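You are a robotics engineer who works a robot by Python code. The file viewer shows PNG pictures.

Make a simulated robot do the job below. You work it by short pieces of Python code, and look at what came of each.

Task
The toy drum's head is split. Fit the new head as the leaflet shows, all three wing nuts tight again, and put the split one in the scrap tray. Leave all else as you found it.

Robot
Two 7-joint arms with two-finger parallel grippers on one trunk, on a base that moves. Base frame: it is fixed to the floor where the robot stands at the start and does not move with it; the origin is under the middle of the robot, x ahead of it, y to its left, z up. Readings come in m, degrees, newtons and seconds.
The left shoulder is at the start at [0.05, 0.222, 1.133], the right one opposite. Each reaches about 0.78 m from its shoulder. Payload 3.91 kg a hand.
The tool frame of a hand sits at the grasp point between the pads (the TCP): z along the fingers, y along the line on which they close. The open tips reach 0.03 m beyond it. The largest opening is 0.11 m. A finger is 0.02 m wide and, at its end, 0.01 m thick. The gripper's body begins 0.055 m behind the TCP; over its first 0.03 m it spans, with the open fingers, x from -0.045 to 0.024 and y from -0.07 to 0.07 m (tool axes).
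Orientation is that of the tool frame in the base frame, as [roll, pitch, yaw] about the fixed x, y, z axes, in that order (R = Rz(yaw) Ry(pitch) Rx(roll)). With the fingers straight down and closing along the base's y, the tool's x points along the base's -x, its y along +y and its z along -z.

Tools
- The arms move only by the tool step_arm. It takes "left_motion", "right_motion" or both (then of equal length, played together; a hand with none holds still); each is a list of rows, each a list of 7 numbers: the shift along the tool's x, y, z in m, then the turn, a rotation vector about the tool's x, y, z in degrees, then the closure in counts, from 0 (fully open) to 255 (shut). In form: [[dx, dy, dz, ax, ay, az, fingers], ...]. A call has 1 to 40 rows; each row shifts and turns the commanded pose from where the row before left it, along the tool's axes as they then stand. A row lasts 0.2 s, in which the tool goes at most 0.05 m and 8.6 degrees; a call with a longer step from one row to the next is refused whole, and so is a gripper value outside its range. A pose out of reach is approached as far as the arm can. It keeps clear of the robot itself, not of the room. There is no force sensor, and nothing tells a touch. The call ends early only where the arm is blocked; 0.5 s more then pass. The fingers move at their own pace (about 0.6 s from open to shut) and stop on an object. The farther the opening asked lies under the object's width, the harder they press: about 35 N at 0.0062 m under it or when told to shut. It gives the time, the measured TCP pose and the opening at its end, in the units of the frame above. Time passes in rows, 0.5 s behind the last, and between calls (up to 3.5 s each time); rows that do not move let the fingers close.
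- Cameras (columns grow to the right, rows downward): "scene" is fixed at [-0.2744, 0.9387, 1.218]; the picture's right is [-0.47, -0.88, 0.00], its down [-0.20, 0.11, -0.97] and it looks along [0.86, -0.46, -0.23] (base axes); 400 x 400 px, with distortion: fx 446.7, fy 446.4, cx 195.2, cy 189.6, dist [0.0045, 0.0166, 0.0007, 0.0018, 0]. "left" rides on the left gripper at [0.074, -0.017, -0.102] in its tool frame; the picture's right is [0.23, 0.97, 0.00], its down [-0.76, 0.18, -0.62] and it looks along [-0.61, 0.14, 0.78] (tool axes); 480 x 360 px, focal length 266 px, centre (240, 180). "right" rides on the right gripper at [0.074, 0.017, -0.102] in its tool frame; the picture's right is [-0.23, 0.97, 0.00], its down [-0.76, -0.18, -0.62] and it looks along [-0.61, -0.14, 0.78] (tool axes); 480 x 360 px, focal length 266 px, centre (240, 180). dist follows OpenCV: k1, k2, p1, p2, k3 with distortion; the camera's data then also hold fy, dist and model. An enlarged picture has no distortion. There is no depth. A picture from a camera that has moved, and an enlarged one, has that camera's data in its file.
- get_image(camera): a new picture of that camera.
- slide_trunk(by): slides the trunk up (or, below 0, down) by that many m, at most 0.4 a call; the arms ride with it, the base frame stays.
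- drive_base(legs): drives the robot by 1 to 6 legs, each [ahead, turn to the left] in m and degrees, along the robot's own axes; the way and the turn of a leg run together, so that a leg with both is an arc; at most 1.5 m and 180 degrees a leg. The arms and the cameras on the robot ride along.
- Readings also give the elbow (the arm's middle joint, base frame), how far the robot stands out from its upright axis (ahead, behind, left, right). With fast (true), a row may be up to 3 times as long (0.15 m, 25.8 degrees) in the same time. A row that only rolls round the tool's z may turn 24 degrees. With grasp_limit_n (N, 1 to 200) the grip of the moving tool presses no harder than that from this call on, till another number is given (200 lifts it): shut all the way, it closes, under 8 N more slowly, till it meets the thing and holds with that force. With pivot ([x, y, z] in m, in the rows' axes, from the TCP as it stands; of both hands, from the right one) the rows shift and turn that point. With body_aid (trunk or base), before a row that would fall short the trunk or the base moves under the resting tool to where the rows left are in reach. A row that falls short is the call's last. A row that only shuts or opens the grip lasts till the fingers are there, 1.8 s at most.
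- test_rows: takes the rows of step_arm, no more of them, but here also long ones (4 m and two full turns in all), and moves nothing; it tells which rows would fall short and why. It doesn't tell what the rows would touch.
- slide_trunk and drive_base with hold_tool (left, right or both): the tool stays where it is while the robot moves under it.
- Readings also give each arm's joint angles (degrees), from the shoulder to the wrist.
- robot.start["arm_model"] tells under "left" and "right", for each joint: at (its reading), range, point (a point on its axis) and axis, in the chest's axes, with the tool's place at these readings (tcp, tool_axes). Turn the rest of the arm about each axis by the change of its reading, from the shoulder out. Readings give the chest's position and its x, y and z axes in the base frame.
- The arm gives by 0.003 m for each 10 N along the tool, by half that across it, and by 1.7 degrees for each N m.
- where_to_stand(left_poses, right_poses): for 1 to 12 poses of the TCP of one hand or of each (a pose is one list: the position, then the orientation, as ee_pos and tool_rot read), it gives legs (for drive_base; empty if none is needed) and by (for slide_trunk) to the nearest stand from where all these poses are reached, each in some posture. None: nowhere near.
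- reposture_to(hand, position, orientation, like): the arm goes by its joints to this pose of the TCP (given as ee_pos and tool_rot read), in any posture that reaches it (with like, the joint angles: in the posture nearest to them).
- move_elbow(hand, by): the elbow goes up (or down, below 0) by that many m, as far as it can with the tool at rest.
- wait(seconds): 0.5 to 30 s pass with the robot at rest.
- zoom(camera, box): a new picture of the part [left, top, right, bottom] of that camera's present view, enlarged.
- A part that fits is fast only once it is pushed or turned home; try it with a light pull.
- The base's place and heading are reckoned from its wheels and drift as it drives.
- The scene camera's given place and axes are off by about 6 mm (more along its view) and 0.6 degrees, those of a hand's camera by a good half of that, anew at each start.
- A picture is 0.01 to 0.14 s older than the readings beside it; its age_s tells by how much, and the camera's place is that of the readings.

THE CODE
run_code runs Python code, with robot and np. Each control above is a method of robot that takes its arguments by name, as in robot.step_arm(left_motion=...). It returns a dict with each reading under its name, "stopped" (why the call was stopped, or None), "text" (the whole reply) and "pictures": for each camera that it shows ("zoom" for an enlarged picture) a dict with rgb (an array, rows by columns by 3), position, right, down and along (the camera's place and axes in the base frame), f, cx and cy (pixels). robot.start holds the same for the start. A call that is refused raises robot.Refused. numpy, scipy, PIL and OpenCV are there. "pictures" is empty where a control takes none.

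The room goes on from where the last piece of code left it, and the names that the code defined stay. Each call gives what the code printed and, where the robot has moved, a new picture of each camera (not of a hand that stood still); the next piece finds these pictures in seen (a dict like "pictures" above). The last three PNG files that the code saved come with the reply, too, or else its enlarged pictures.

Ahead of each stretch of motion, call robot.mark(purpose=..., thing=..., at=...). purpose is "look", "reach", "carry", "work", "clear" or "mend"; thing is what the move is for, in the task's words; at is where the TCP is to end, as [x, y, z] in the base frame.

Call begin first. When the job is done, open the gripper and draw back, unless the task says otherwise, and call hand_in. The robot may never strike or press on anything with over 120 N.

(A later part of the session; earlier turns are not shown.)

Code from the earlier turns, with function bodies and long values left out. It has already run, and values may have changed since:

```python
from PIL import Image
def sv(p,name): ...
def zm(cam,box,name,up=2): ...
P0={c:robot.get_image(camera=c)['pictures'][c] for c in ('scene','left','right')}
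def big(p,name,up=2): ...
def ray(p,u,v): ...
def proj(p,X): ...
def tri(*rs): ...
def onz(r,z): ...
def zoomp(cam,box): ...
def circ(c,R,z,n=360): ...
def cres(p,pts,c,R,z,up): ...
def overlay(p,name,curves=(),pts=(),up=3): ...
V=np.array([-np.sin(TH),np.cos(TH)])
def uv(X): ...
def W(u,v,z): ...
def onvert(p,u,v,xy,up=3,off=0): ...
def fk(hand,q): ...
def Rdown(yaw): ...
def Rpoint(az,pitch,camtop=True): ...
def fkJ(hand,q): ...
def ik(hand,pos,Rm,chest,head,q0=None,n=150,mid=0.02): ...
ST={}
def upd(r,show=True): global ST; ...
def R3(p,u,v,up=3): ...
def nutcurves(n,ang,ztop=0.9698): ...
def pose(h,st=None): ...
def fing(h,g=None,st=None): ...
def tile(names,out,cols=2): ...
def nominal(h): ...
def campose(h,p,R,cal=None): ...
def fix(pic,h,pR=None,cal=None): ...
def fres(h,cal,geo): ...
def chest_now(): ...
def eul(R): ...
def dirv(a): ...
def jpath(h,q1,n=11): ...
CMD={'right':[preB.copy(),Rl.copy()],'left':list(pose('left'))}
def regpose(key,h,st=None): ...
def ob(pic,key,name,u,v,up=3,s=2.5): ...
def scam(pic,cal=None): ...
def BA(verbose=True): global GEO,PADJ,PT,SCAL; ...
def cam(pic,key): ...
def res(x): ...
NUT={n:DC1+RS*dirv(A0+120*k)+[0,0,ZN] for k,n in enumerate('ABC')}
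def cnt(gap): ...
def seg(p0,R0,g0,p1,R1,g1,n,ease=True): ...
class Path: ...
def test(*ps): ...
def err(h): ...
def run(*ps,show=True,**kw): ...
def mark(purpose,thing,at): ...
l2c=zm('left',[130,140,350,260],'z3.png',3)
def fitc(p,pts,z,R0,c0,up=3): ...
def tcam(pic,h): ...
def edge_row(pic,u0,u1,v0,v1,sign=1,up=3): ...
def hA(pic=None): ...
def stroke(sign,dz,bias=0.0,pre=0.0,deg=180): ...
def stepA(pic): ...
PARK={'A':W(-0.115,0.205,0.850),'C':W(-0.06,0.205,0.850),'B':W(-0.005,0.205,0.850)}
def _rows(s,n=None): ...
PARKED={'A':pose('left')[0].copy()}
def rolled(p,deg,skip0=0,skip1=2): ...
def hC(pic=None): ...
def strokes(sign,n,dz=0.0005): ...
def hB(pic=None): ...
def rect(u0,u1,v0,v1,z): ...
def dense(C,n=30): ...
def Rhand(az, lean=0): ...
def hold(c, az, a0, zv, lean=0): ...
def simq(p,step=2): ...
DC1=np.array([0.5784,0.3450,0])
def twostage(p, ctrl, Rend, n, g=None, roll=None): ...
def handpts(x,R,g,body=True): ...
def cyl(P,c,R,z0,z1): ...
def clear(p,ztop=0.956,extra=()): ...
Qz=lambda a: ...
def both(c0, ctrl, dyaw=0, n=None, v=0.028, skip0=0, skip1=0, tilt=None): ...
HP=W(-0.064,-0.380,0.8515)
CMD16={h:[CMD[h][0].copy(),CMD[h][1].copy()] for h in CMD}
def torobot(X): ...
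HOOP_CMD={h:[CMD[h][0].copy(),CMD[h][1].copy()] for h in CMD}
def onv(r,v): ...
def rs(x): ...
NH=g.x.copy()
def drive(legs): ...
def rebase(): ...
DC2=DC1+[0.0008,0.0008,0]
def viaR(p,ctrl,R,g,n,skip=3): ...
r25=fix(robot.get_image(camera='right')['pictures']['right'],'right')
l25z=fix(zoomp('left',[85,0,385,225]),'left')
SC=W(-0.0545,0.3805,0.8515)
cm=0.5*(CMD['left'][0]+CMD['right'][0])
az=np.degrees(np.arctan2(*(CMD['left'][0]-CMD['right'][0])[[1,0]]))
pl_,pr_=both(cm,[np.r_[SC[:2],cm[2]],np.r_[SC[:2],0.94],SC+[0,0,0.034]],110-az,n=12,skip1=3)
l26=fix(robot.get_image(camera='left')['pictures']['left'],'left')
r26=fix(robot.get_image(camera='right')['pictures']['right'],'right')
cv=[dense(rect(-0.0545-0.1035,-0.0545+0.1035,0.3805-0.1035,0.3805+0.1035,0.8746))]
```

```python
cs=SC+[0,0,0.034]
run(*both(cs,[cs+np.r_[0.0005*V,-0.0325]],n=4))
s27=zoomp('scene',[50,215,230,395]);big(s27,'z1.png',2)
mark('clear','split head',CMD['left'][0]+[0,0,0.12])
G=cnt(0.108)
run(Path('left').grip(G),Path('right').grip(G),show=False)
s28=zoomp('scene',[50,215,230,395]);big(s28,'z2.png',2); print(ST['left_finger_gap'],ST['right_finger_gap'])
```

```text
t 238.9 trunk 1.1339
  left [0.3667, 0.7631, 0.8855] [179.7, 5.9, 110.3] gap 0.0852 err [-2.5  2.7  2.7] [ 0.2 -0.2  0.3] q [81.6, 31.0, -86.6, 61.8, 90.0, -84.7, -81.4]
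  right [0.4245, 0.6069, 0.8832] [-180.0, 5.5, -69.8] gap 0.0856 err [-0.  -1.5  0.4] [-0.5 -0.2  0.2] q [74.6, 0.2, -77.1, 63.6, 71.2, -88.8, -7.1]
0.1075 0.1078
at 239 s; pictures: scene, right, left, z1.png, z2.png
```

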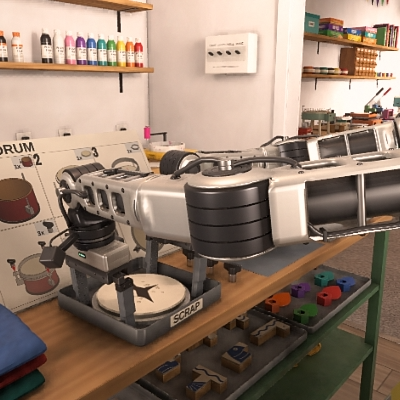

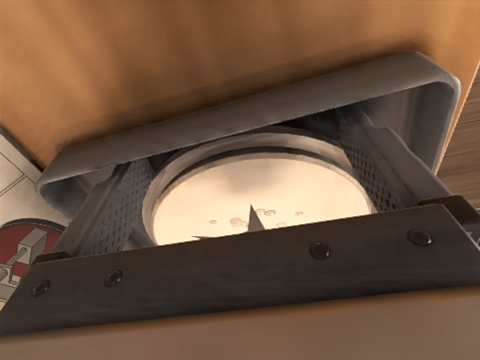

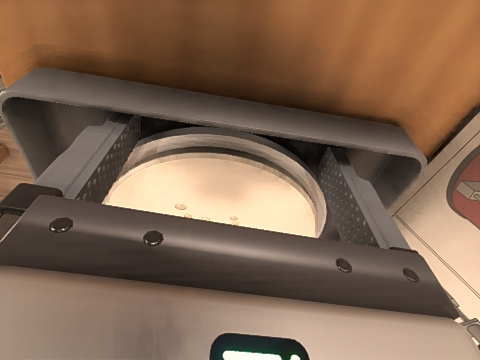

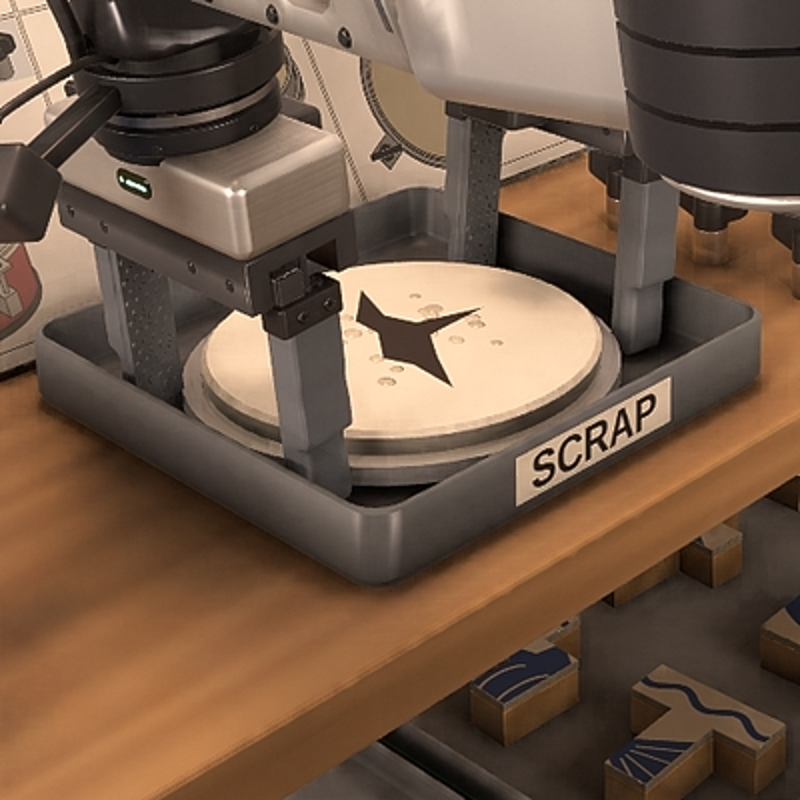

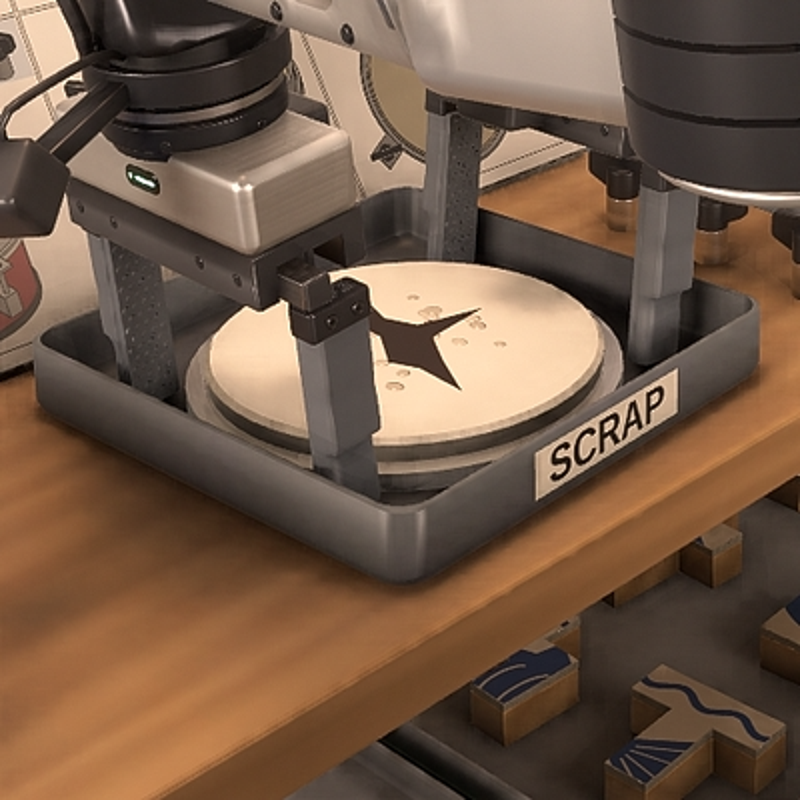

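```python
run(Path('left').by([0,0,0.125],n=6),Path('right').by([0,0,0.125],n=6))
s29=zm('scene',[50,215,230,395],'z1.png',2)
print('wood legs',uv(onz(R3(r25,1245,478),0.0)),uv(onz(R3(r25,1425,405),0.0)))
l2cc=cam(l2c,'L2');print([uv(onz(R3(l2cc,*q),0.0)) for q in [(255,593),(830,630)]])
R0c=fix(P0['right'],'right',pose('right',robot.start)); print('start view top edge',[uv(onz(ray(R0c,u,0),0)).round(2) for u in (0,60,120,180)],'easel',uv(onz(R3(R0c,112,527),0)))
def stand(u,v,h,z=1.134):
    b=W(u,v,z); return b,20+h
NHc=np.r_[NH[:2],0]
poses=[('nhL','left',hold(NHc,132,0.068,0.871,30)),('nhR','right',hold(NHc,268,0.068,0.871,30)),
 ('dL','left',hold(DC1,118,0.068,0.93,30)),('dR','right',hold(DC1,254,0.068,0.93,30)),
 ('hpL','left',HOOP_CMD['left']),('hpR','right',HOOP_CMD['right']),('hdL','left',hold(DC1,105,0.066,0.948,15)),('hdR','right',hold(DC1,255,0.066,0.948,15)),
 ('C','left',(NUT['C']+[0,0,0.025],Rdown(210))),('B','left',(NUT['B']+[0,0,0.025],Rdown(210))),('pk','left',(np.r_[PARK['A'][:2],0.91],Rdown(210)))]
for st_ in [(-0.497,-0.14,-5),(-0.497,-0.17,-3),(-0.497,-0.17,-8),(-0.497,-0.2,0)]:
    b,h=stand(*st_); print(st_)
    for nm,hh,(x,R) in poses:
        q,e,el=ik(hh,x,R,b,h,[85,30,-80,80,90,-90,0],n=60); print('  ',nm,q,e)
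```

```text
t 241.1 trunk 1.1355
  left [0.3676, 0.7589, 1.0068] [-179.9, 6.3, 109.9] gap 0.1074 err [-1.6 -1.5 -1. ] [-0.3 -0.  -0.1] q [93.0, 30.7, -82.3, 62.0, 94.2, -98.4, -79.8]
  right [0.4229, 0.6088, 1.0076] [-179.9, 6.2, -69.9] gap 0.1072 err [-1.6  0.4 -0.2] [ 0.2 -0.   0.1] q [86.9, -0.9, -71.1, 63.7, 79.1, -99.3, -5.4]
wood legs [-1.0112  0.9216] [-1.2359  0.7542]
[array([-1.1423,  0.0708]), array([-0.9746, -0.4367])]
start view top edge [array([-0.81, -0.98]), array([-0.69, -0.78]), array([-0.56, -0.59]), array([-0.44, -0.39])] easel [-0.2398 -1.6635]
(-0.497, -0.14, -5)
   nhL [ 71.   9. -70.  59.  74. -66. -18.] 0.0
   nhR [ 68.  32. -60.  56.  90. -77. -57.] 0.0
   dL [ 65.  65. -61.  97. 103. -77. -49.] 0.0
   dR [ 80.  11. -82.  97.  67. -70.  27.] 0.0
   hpL [ 77.   0. -86.  81.  73. -77.  11.] 0.0
   hpR [ 65.  65. -71. 102.  90. -78. -46.] 0.0
   hdL [ 81.  55. -73.  90.  97. -91. -55.] 0.0
   hdR [ 89.   2. -84.  82.  83. -82.  20.] 0.0
   C [ 92.  21. -81.  57.  86. -99.  51.] 0.0
   B [ 97.  36. -87. 106.  97. -95.  86.] 0.0
   pk [ 66.  84. -71. 117.  85. -86.  48.] 0.0
(-0.497, -0.17, -3)
   nhL [ 71.  10. -69.  61.  75. -66. -21.] 0.0
   nhR [ 67.  34. -61.  62.  89. -75. -51.] 0.0
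   dL [ 65.  65. -61.  93. 104. -79. -54.] 0.0
   dR [ 80.   8. -83.  95.  66. -70.  30.] 0.0
   hpL [ 77.   4. -86.  86.  74. -77.  10.] 0.0
   hpR [ 65.  65. -71. 106.  89. -77. -40.] 0.0
   hdL [ 81.  55. -73.  86.  97. -92. -60.] 0.0
   hdR [ 89.  -1. -84.  79.  82. -82.  22.] 0.0
   C [ 92.  21. -81.  56.  86. -99.  47.] 0.0
   B [ 96.  38. -87. 107.  97. -95.  82.] 0.0
   pk [ 66.  84. -71. 113.  86. -87.  42.] 0.0
(-0.497, -0.17, -8)
   nhL [ 69.  19. -69.  69.  75. -66. -16.] 0.0
   nhR [ 70.  24. -61.  53.  87. -76. -55.] 0.0
   dL [ 62.  74. -60.  98. 107. -76. -55.] 0.0
   dR [ 80.   2. -83.  90.  67. -69.  26.] 0.0
   hpL [ 77.  10. -86.  91.  73. -77.  14.] 0.0
   hpR [ 68.  57. -73. 102.  88. -79. -41.] 0.0
   hdL [ 79.  63. -71.  91.  98. -92. -59.] 0.0
   hdR [ 89.  -8. -83.  73.  82. -82.  18.] 0.0
   C [ 92.  31. -82.  65.  87. -99.  52.] 0.0
   B [ 96.  45. -86. 112.  97. -96.  85.] 0.0
   pk [ 61.  93. -69. 116.  88. -82.  42.] 0.0
(-0.497, -0.2, 0)
   nhL [ 70.  10. -69.  60.  77. -67. -25.] 0.0
   nhR [ 66.  37. -62.  68.  88. -73. -45.] 0.0
   dL [ 67.  61. -61.  87. 104. -82. -60.] 0.0
   dR [ 80.   6. -83.  93.  65. -71.  33.] 0.0
   hpL [ 77.   5. -86.  88.  75. -77.   7.] 0.0
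   hpR [ 64.  67. -71. 111.  87. -76. -33.] 0.0
   hdL [ 82.  52. -73.  81.  97. -94. -66.] 0.0
   hdR [ 89.  -3. -84.  76.  81. -82.  24.] 0.0
   C [ 92.  19. -80.  52.  84. -99.  42.] 0.0
   B [ 96.  39. -87. 106.  96. -95.  77.] 0.0
   pk [ 68.  81. -72. 107.  86. -87.  36.] 0.0
at 241 s; pictures: scene, right, left, z1.png
```

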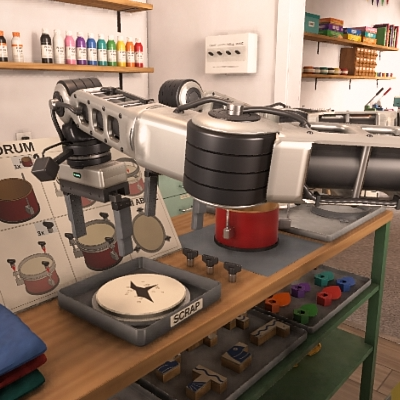

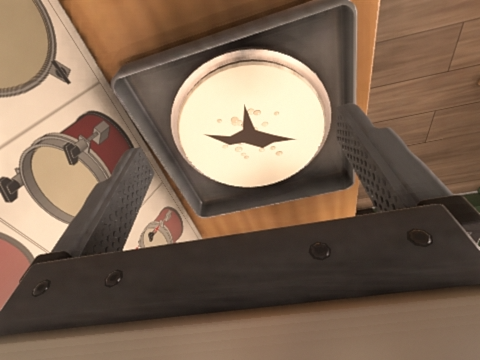

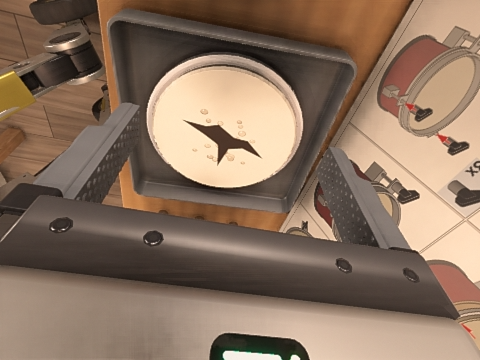

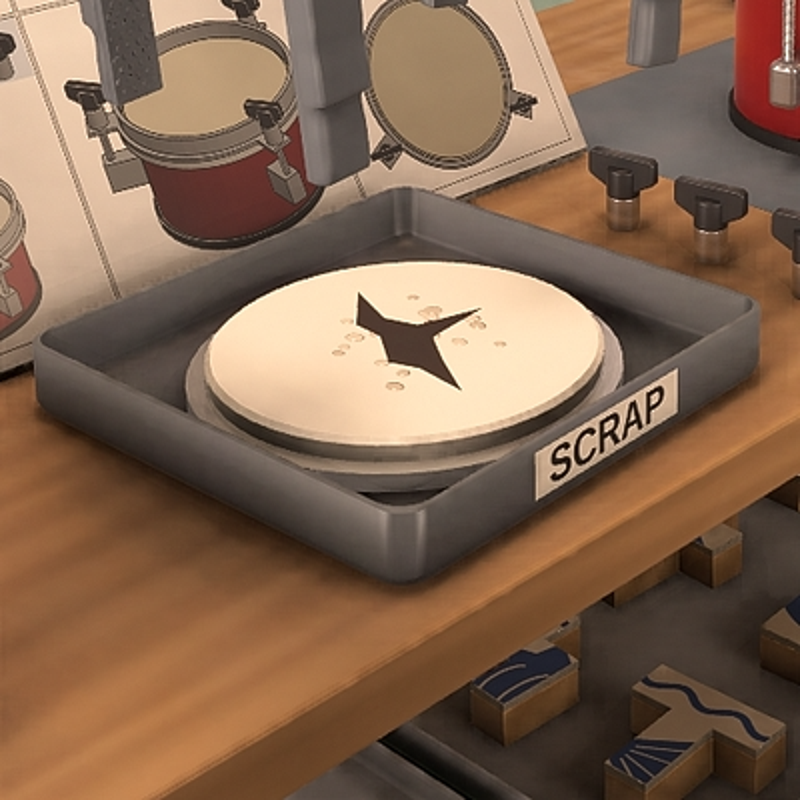

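```python
import inspect
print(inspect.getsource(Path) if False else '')
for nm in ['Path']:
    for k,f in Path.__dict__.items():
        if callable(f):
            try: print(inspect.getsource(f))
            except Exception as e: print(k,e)
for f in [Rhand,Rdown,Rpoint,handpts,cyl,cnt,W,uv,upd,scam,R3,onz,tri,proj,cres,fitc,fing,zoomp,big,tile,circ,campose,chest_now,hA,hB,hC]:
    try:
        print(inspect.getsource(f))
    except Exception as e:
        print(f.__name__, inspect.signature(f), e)
print(ST)
print(HOOP_CMD, CMD16, PARKED, NUT, PARK, HP, DC1, DC2)
for c in ['scene','left','right']:
    p=robot.get_image(camera=c)['pictures'][c]; big(p,c+'_now.png') if False else Image.fromarray(p['rgb']).resize((p['rgb'].shape[1]*2,p['rgb'].shape[0]*2),Image.BICUBIC).save(c+'_now.png')
```

```text
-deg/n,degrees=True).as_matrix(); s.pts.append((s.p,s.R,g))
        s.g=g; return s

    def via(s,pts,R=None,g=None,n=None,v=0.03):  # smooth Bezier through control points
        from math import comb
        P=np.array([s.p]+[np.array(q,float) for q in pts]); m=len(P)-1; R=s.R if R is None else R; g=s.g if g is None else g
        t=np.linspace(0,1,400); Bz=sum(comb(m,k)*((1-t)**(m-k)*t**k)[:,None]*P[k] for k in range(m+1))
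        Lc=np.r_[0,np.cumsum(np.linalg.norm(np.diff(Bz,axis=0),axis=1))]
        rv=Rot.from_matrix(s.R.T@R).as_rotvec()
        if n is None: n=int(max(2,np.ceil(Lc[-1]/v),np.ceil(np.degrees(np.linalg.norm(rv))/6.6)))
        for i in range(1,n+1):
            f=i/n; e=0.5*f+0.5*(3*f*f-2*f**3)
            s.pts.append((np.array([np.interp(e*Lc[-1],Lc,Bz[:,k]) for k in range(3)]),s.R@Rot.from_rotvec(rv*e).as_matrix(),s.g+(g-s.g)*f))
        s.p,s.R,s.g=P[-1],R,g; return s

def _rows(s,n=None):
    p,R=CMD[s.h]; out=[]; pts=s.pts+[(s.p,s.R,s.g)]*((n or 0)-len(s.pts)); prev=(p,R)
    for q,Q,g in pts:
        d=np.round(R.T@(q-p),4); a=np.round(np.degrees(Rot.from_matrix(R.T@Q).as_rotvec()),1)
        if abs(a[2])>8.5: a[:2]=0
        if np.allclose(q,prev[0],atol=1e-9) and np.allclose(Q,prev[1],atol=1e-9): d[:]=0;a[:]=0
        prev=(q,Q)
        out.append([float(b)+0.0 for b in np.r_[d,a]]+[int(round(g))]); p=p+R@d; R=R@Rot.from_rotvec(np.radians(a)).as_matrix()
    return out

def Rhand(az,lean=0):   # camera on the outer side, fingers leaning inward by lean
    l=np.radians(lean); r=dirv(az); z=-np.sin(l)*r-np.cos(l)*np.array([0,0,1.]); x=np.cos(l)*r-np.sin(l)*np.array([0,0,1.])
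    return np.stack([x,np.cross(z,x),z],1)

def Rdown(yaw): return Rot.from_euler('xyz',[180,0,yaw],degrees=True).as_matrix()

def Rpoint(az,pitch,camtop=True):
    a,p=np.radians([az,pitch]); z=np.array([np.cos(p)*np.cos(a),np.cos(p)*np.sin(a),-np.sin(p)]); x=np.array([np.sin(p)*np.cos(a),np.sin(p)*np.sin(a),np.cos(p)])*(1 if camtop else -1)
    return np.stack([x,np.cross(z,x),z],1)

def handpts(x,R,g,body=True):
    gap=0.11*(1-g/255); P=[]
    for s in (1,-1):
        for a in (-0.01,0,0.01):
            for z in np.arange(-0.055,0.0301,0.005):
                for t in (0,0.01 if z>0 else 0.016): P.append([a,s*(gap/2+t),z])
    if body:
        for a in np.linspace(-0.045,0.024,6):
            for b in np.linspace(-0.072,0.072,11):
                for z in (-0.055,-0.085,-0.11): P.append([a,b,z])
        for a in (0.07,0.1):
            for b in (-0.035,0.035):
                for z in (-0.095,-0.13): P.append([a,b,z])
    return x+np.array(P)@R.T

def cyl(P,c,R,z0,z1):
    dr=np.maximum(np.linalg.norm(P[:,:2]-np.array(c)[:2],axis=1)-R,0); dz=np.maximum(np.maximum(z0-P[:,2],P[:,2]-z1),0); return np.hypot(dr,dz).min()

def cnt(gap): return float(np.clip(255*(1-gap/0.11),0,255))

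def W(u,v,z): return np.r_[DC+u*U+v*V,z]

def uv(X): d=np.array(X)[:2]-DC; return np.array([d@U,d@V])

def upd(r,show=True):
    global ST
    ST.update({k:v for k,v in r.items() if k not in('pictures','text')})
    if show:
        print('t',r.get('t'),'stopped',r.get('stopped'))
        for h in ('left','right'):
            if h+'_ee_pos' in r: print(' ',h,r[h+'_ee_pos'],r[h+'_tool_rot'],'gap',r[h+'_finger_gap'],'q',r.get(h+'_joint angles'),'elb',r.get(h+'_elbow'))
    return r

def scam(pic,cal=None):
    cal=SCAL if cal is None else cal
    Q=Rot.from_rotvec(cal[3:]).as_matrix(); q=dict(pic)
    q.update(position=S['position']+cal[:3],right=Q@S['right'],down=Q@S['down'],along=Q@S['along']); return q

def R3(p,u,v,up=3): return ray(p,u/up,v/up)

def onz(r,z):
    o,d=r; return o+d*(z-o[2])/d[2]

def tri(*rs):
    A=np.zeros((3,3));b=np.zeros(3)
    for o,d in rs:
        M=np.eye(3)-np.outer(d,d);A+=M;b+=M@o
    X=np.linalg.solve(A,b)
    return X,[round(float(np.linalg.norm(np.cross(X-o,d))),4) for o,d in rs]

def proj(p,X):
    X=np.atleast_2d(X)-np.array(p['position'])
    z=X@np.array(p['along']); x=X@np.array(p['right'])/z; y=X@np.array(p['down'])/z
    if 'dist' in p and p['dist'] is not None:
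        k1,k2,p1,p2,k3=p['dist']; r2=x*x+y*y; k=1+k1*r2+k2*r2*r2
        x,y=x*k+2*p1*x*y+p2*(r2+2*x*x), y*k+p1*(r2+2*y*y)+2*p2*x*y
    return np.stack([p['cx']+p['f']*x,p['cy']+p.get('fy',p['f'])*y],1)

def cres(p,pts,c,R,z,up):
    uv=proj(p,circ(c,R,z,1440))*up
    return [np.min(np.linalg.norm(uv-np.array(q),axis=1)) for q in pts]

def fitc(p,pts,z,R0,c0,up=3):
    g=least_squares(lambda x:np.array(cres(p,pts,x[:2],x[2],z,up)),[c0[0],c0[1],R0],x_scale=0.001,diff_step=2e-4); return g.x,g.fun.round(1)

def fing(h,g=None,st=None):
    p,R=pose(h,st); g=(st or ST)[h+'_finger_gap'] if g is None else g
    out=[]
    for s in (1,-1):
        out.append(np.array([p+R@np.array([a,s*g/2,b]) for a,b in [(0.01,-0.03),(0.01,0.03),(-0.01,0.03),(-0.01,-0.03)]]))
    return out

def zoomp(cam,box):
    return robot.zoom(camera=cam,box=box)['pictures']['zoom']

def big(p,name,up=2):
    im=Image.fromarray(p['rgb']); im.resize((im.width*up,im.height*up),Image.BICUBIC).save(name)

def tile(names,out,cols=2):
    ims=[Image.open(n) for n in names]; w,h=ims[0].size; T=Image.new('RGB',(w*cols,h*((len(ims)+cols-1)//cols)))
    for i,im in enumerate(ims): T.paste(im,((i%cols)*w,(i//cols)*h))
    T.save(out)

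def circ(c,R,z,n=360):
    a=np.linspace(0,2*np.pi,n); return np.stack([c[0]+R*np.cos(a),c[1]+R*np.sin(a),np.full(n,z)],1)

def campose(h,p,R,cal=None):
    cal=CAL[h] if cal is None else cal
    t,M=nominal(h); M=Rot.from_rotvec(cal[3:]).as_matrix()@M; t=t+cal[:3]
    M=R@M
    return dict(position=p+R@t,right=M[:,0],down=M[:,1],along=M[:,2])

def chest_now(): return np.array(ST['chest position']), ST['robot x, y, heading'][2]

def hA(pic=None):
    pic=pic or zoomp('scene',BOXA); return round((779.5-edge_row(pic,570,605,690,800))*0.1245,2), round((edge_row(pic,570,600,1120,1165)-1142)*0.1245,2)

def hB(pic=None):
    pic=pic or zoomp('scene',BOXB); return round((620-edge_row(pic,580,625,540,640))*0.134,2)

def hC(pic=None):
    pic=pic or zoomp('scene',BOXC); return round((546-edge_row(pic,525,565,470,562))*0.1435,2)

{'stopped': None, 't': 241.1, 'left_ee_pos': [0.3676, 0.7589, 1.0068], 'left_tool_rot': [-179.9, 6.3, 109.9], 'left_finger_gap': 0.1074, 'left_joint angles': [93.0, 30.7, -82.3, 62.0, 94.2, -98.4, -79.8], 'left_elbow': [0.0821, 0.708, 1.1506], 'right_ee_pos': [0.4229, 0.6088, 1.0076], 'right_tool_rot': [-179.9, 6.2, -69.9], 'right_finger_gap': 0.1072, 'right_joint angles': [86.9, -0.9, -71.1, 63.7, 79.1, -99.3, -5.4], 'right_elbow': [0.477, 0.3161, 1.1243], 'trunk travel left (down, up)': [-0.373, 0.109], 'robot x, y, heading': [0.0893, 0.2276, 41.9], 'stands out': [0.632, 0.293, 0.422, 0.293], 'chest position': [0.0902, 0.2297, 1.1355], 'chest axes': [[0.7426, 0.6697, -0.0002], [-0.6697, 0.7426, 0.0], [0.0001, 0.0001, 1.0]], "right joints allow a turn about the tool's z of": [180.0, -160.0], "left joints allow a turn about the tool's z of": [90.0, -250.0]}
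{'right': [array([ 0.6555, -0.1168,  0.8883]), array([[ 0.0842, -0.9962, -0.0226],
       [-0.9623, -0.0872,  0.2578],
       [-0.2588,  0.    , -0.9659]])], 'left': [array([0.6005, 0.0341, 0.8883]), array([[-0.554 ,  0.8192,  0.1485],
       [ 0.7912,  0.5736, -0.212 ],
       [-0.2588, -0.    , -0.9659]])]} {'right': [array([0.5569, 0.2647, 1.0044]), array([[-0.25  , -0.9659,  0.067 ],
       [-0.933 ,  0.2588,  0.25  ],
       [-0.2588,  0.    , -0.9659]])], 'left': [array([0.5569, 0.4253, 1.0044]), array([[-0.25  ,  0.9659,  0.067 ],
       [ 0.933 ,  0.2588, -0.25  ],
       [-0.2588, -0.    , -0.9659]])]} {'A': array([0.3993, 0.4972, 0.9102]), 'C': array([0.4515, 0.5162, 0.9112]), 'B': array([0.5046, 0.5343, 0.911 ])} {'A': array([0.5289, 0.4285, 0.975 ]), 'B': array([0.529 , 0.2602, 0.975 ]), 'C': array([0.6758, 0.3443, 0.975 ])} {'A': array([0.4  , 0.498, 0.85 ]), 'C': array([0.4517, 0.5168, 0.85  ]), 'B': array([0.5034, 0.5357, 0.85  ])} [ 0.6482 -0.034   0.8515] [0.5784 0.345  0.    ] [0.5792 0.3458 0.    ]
at 241 s; pictures: scene_now.png, left_now.png, right_now.png
```

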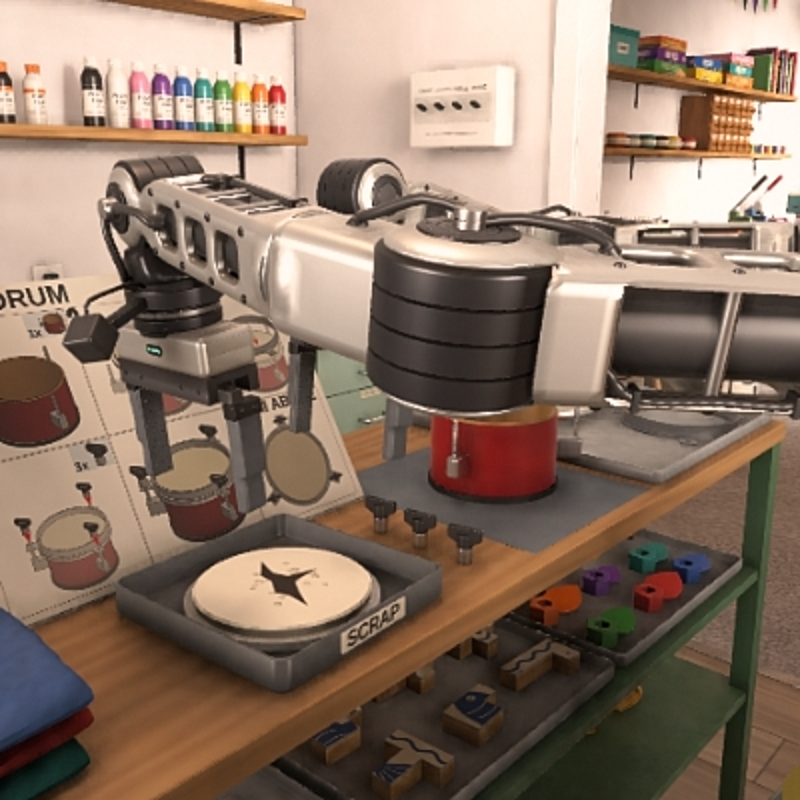

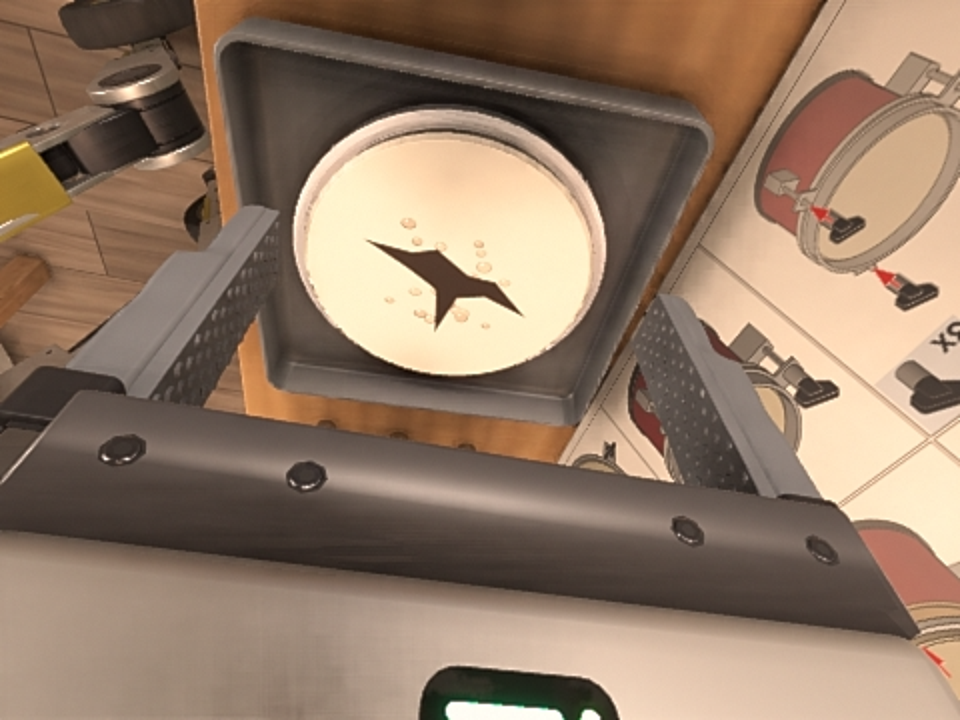

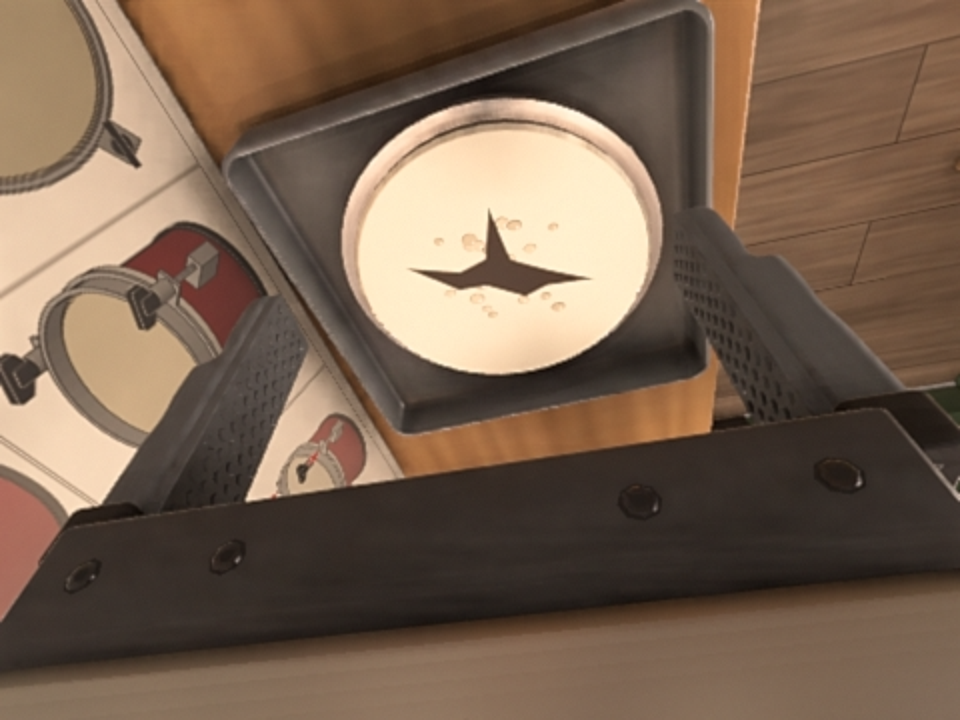

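```python
pzs=zoomp('scene',[195,160,305,270])
mark('reach','new head',W(0.09,-0.23,0.91))
r=drive([[-0.05,50],[-0.19,0],[0,-76],[0.095,0]])
rebase()
```

```text
stopped None base [0.1692, 0.0189, 15.1] [-0.4961 -0.1665] t 249.2 chest [0.1714, 0.0183, 1.1339]
  right [0.6388, 0.2054, 1.0073] [-179.9, 6.1, -96.9] gap 0.1072 err [-1.3 -2.2 -0.5] [ 0.1 -0.1 -0.1]
  left [0.6575, 0.3658, 1.0085] [179.8, 6.3, 83.0] gap 0.1074 err [-1.8 -2.5  0.7] [-0.3 -0.2 -0.2]
rebased [(array([ 0.4,  0.1, -0.5]), array([ 0.1, -0.1,  0. ])), (array([-0.4, -0.1,  0.7]), array([-0.3, -0.2, -0. ]))]
at 249 s; pictures: scene, right, left, 268_zoom.png
```

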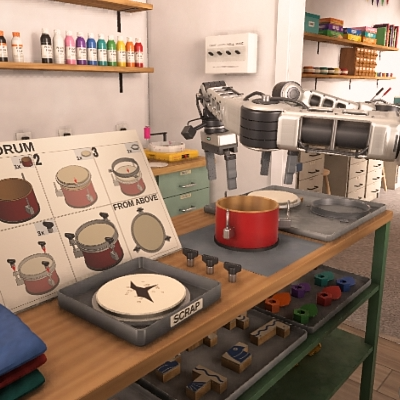

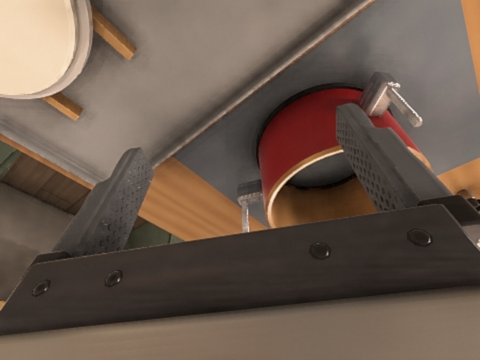

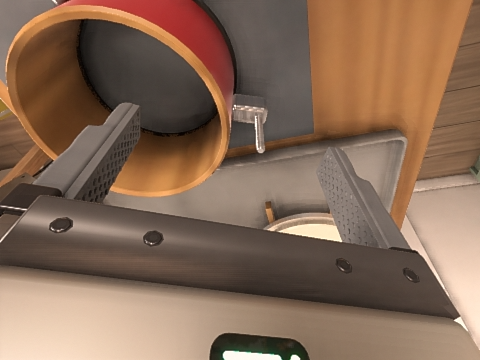

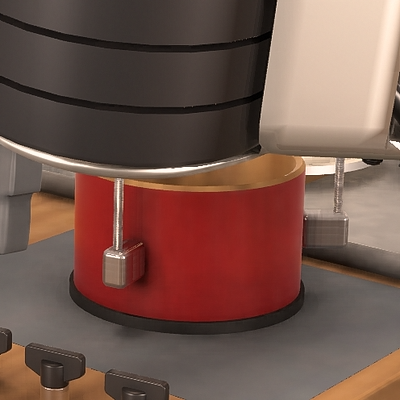

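```python
l40=fix(seen['left'],'left'); r40=fix(seen['right'],'right')
studs=[np.r_[(DC1+0.098*dirv(a))[:2],0.9524] for a in (0,120,240)]
cur=[circ(DC1,0.075,0.944),circ(DC1,0.0776,0.85)]+[np.array([s-[0,0,0.045],s]) for s in studs]
NHc=np.array([0.797,0.097,0])
cur+=[circ(NHc,0.084,0.8695),circ(NHc,0.084,0.8765),circ(NHc,0.077,0.8865)]
overlay(l40,'l.png',cur,studs); overlay(r40,'r.png',cur,studs)
print(ST)
```

```text
{'stopped': None, 't': 249.2, 'left_ee_pos': [0.6575, 0.3658, 1.0085], 'left_tool_rot': [179.8, 6.3, 83.0], 'left_finger_gap': 0.1074, 'left_joint angles': [92.8, 30.9, -82.0, 62.4, 94.0, -98.2, -79.7], 'left_elbow': [0.3821, 0.4454, 1.1485], 'right_ee_pos': [0.6388, 0.2054, 1.0073], 'right_tool_rot': [-179.9, 6.1, -96.9], 'right_finger_gap': 0.1072, 'right_joint angles': [86.9, -1.0, -71.1, 63.5, 78.9, -99.4, -5.5], 'right_elbow': [0.5581, -0.085, 1.121], 'trunk travel left (down, up)': [-0.376, 0.107], 'robot x, y, heading': [0.1692, 0.0189, 15.1], 'stands out': [0.631, 0.293, 0.423, 0.293], 'chest position': [0.1714, 0.0183, 1.1339], 'chest axes': [[0.9657, 0.2598, -0.0003], [-0.2598, 0.9657, 0.0], [0.0003, 0.0001, 1.0]], "right joints allow a turn about the tool's z of": [180.0, -160.0], "left joints allow a turn about the tool's z of": [90.0, -250.0]}
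at 249 s; pictures: l.png, r.png
```

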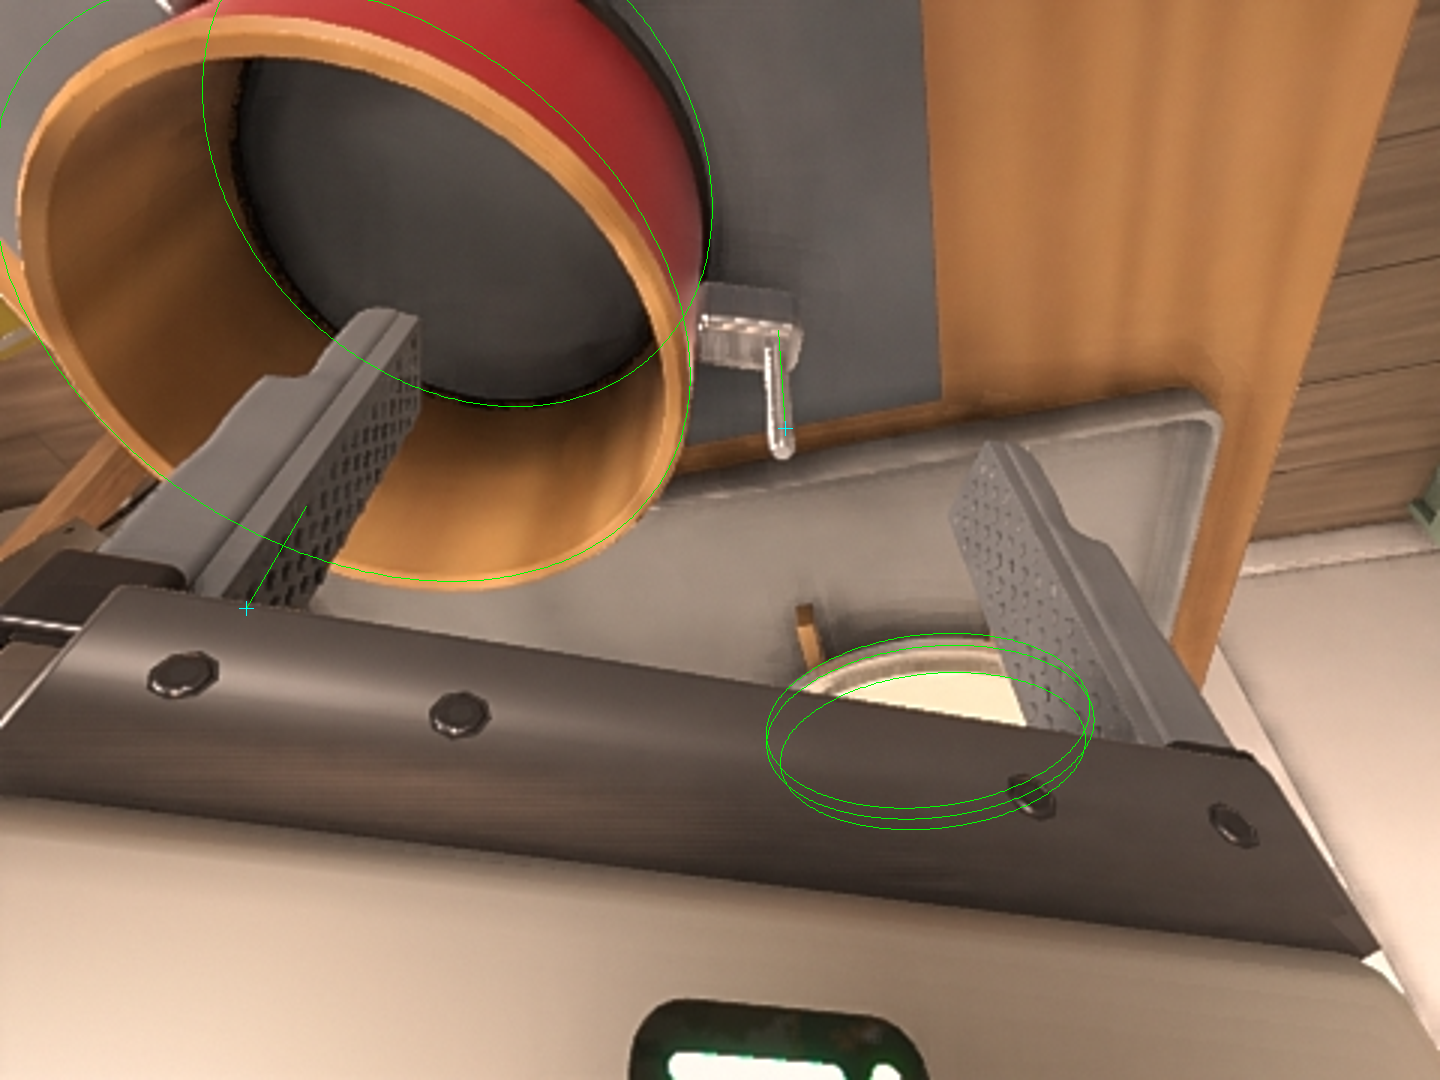

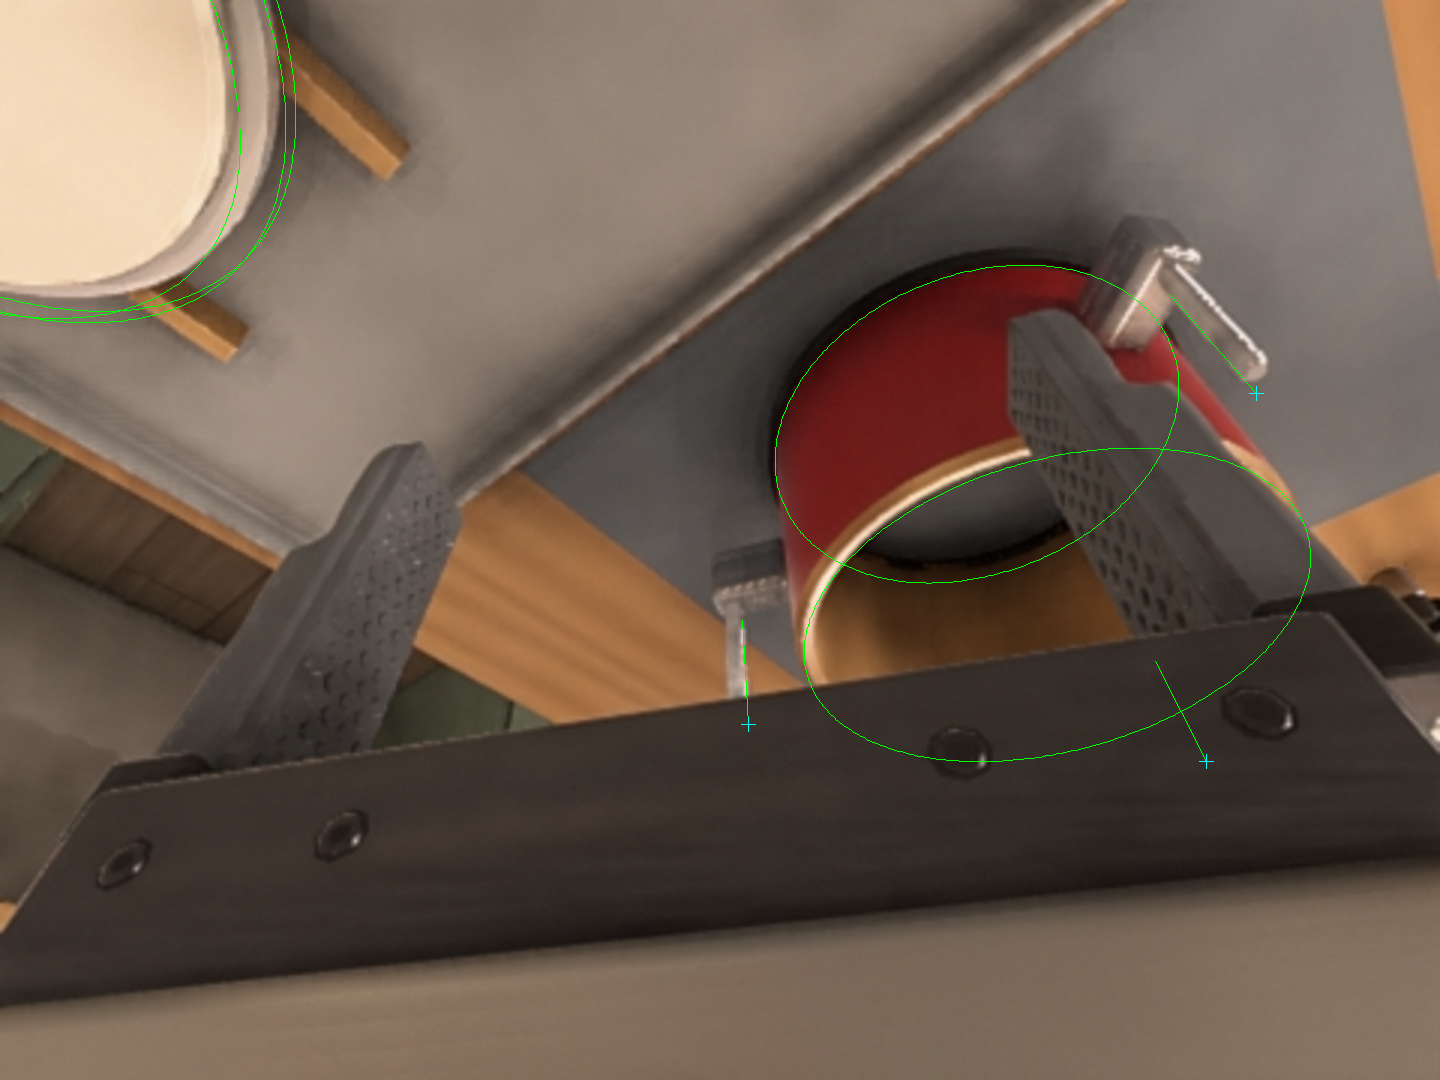

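```python
for nm,p,q,z in [('Ctop l',l40,(782,446),0.9524),('Cbase l',l40,(773,341),0.907),('Btop r',r40,(1254,368),0.9524),('Bbase r',r40,(1178,272),0.907),('Cbase r',r40,(734,608),0.907)]:
    print(nm,onz(R3(p,*q),z).round(4))
print(studs)
print(tri(R3(l40,773,341),R3(r40,734,608)))
outer=[(20,200),(60,93),(140,38),(240,15),(400,45),(520,115),(610,200),(690,380),(160,478),(75,392)]
for z in (0.938,0.941,0.944):
    print(z,fitc(l40,outer,z,0.075,DC1))
inner=[(48,230),(90,120),(240,55),(400,85),(540,170),(630,270),(668,380)]
for z in (0.941,0.944): print(z,fitc(l40,inner,z,0.069,DC1))
zl=zm('left',[0,0,280,210],'zl.png',3); zr=zm('right',[220,50,450,240],'zr.png',3)
```

```text
Ctop l [0.6765 0.3398 0.9524]
Cbase l [0.6754 0.3412 0.907 ]
Btop r [0.5306 0.2526 0.9524]
Bbase r [0.5276 0.254  0.907 ]
Cbase r [0.6773 0.3375 0.907 ]
[array([0.6764, 0.345 , 0.9524]), array([0.5294, 0.4299, 0.9524]), array([0.5294, 0.2601, 0.9524])]
(array([0.6768, 0.3397, 0.9049]), [0.0012, 0.0012])
0.938 (array([0.5768, 0.3354, 0.077 ]), array([3.4, 0.4, 0.9, 3.1, 2.3, 2.2, 2. , 1.1, 0.4, 3.6]))
0.941 (array([0.5781, 0.3376, 0.0756]), array([3.5, 0.3, 0.9, 3.1, 2.3, 2.1, 2. , 1.2, 0.4, 3.6]))
0.944 (array([0.5795, 0.3397, 0.0742]), array([3.5, 0.3, 0.9, 3.1, 2.3, 2.2, 2.1, 1. , 0.3, 3.6]))
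0.941 (array([0.578 , 0.3365, 0.0706]), array([2.3, 1.4, 3. , 1.1, 3.2, 0.8, 1. ]))
0.944 (array([0.5794, 0.3389, 0.069 ]), array([1.9, 1. , 2.4, 1.8, 3.4, 1. , 1.8]))
at 249 s; pictures: zl.png, zr.png
```

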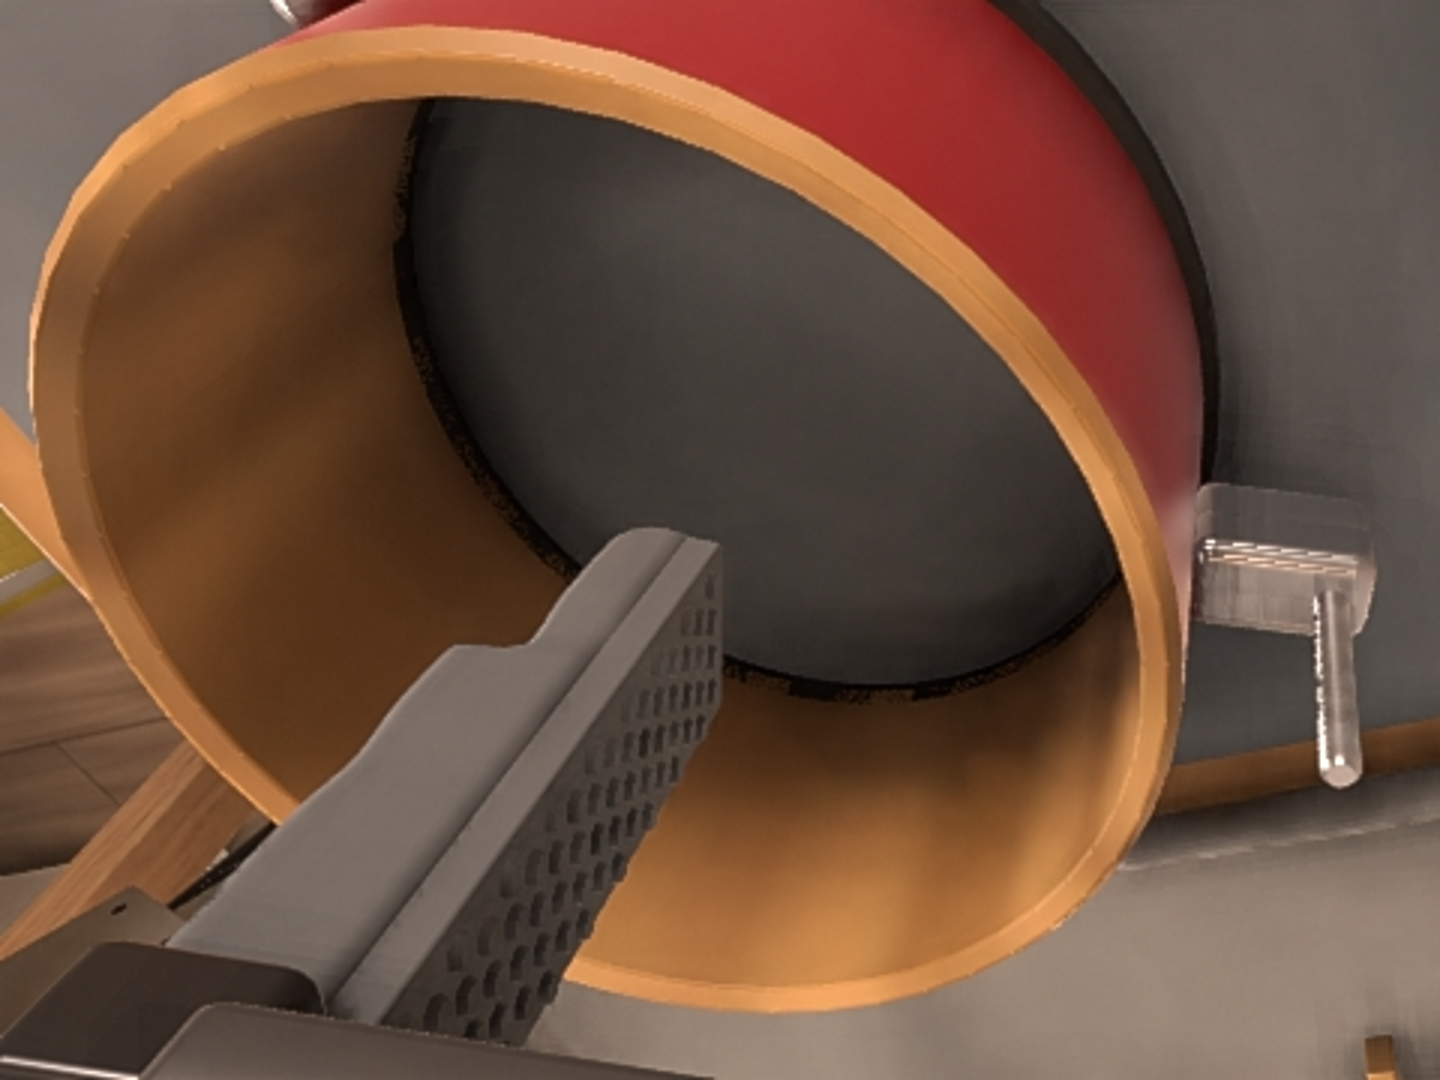

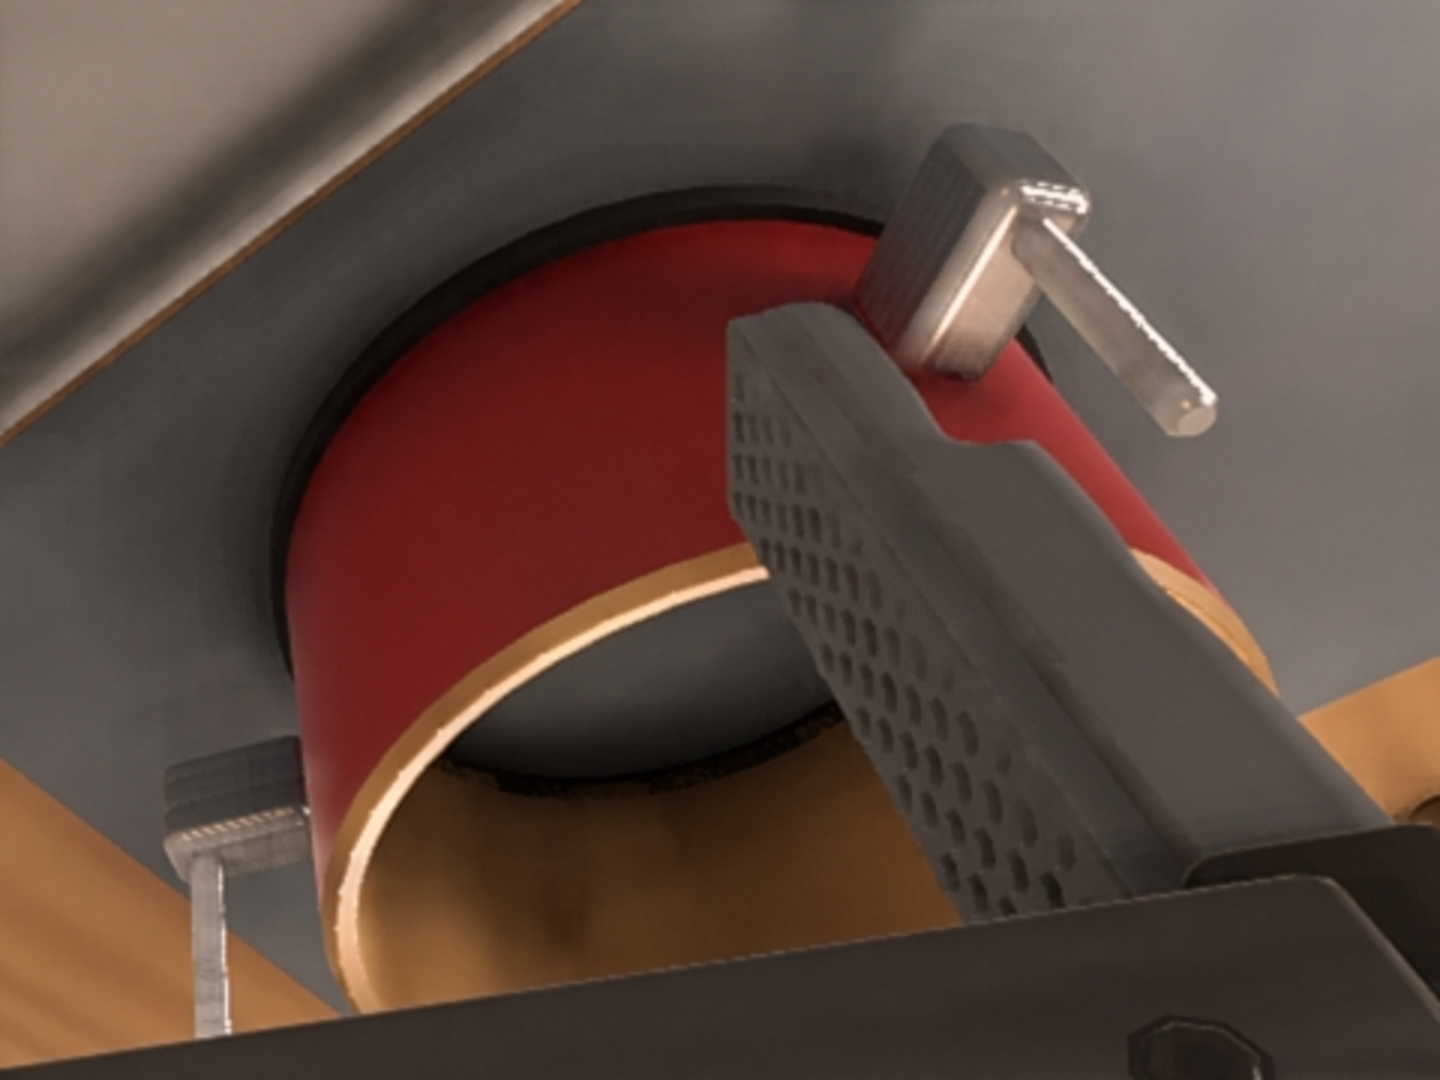

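```python
zr=fix(zm('right',[0,0,160,140],'zr.png',3),'right')
print(zr['rgb'].shape)
zs=scam(zm('scene',[235,175,315,225],'zs.png',3)); print(zs['rgb'].shape)
zl=fix(zm('left',[240,180,370,270],'zl.png',3),'left')
```

```text
(360, 480, 3)
(400, 400, 3)
at 249 s; pictures: zr.png, zs.png, zl.png
```

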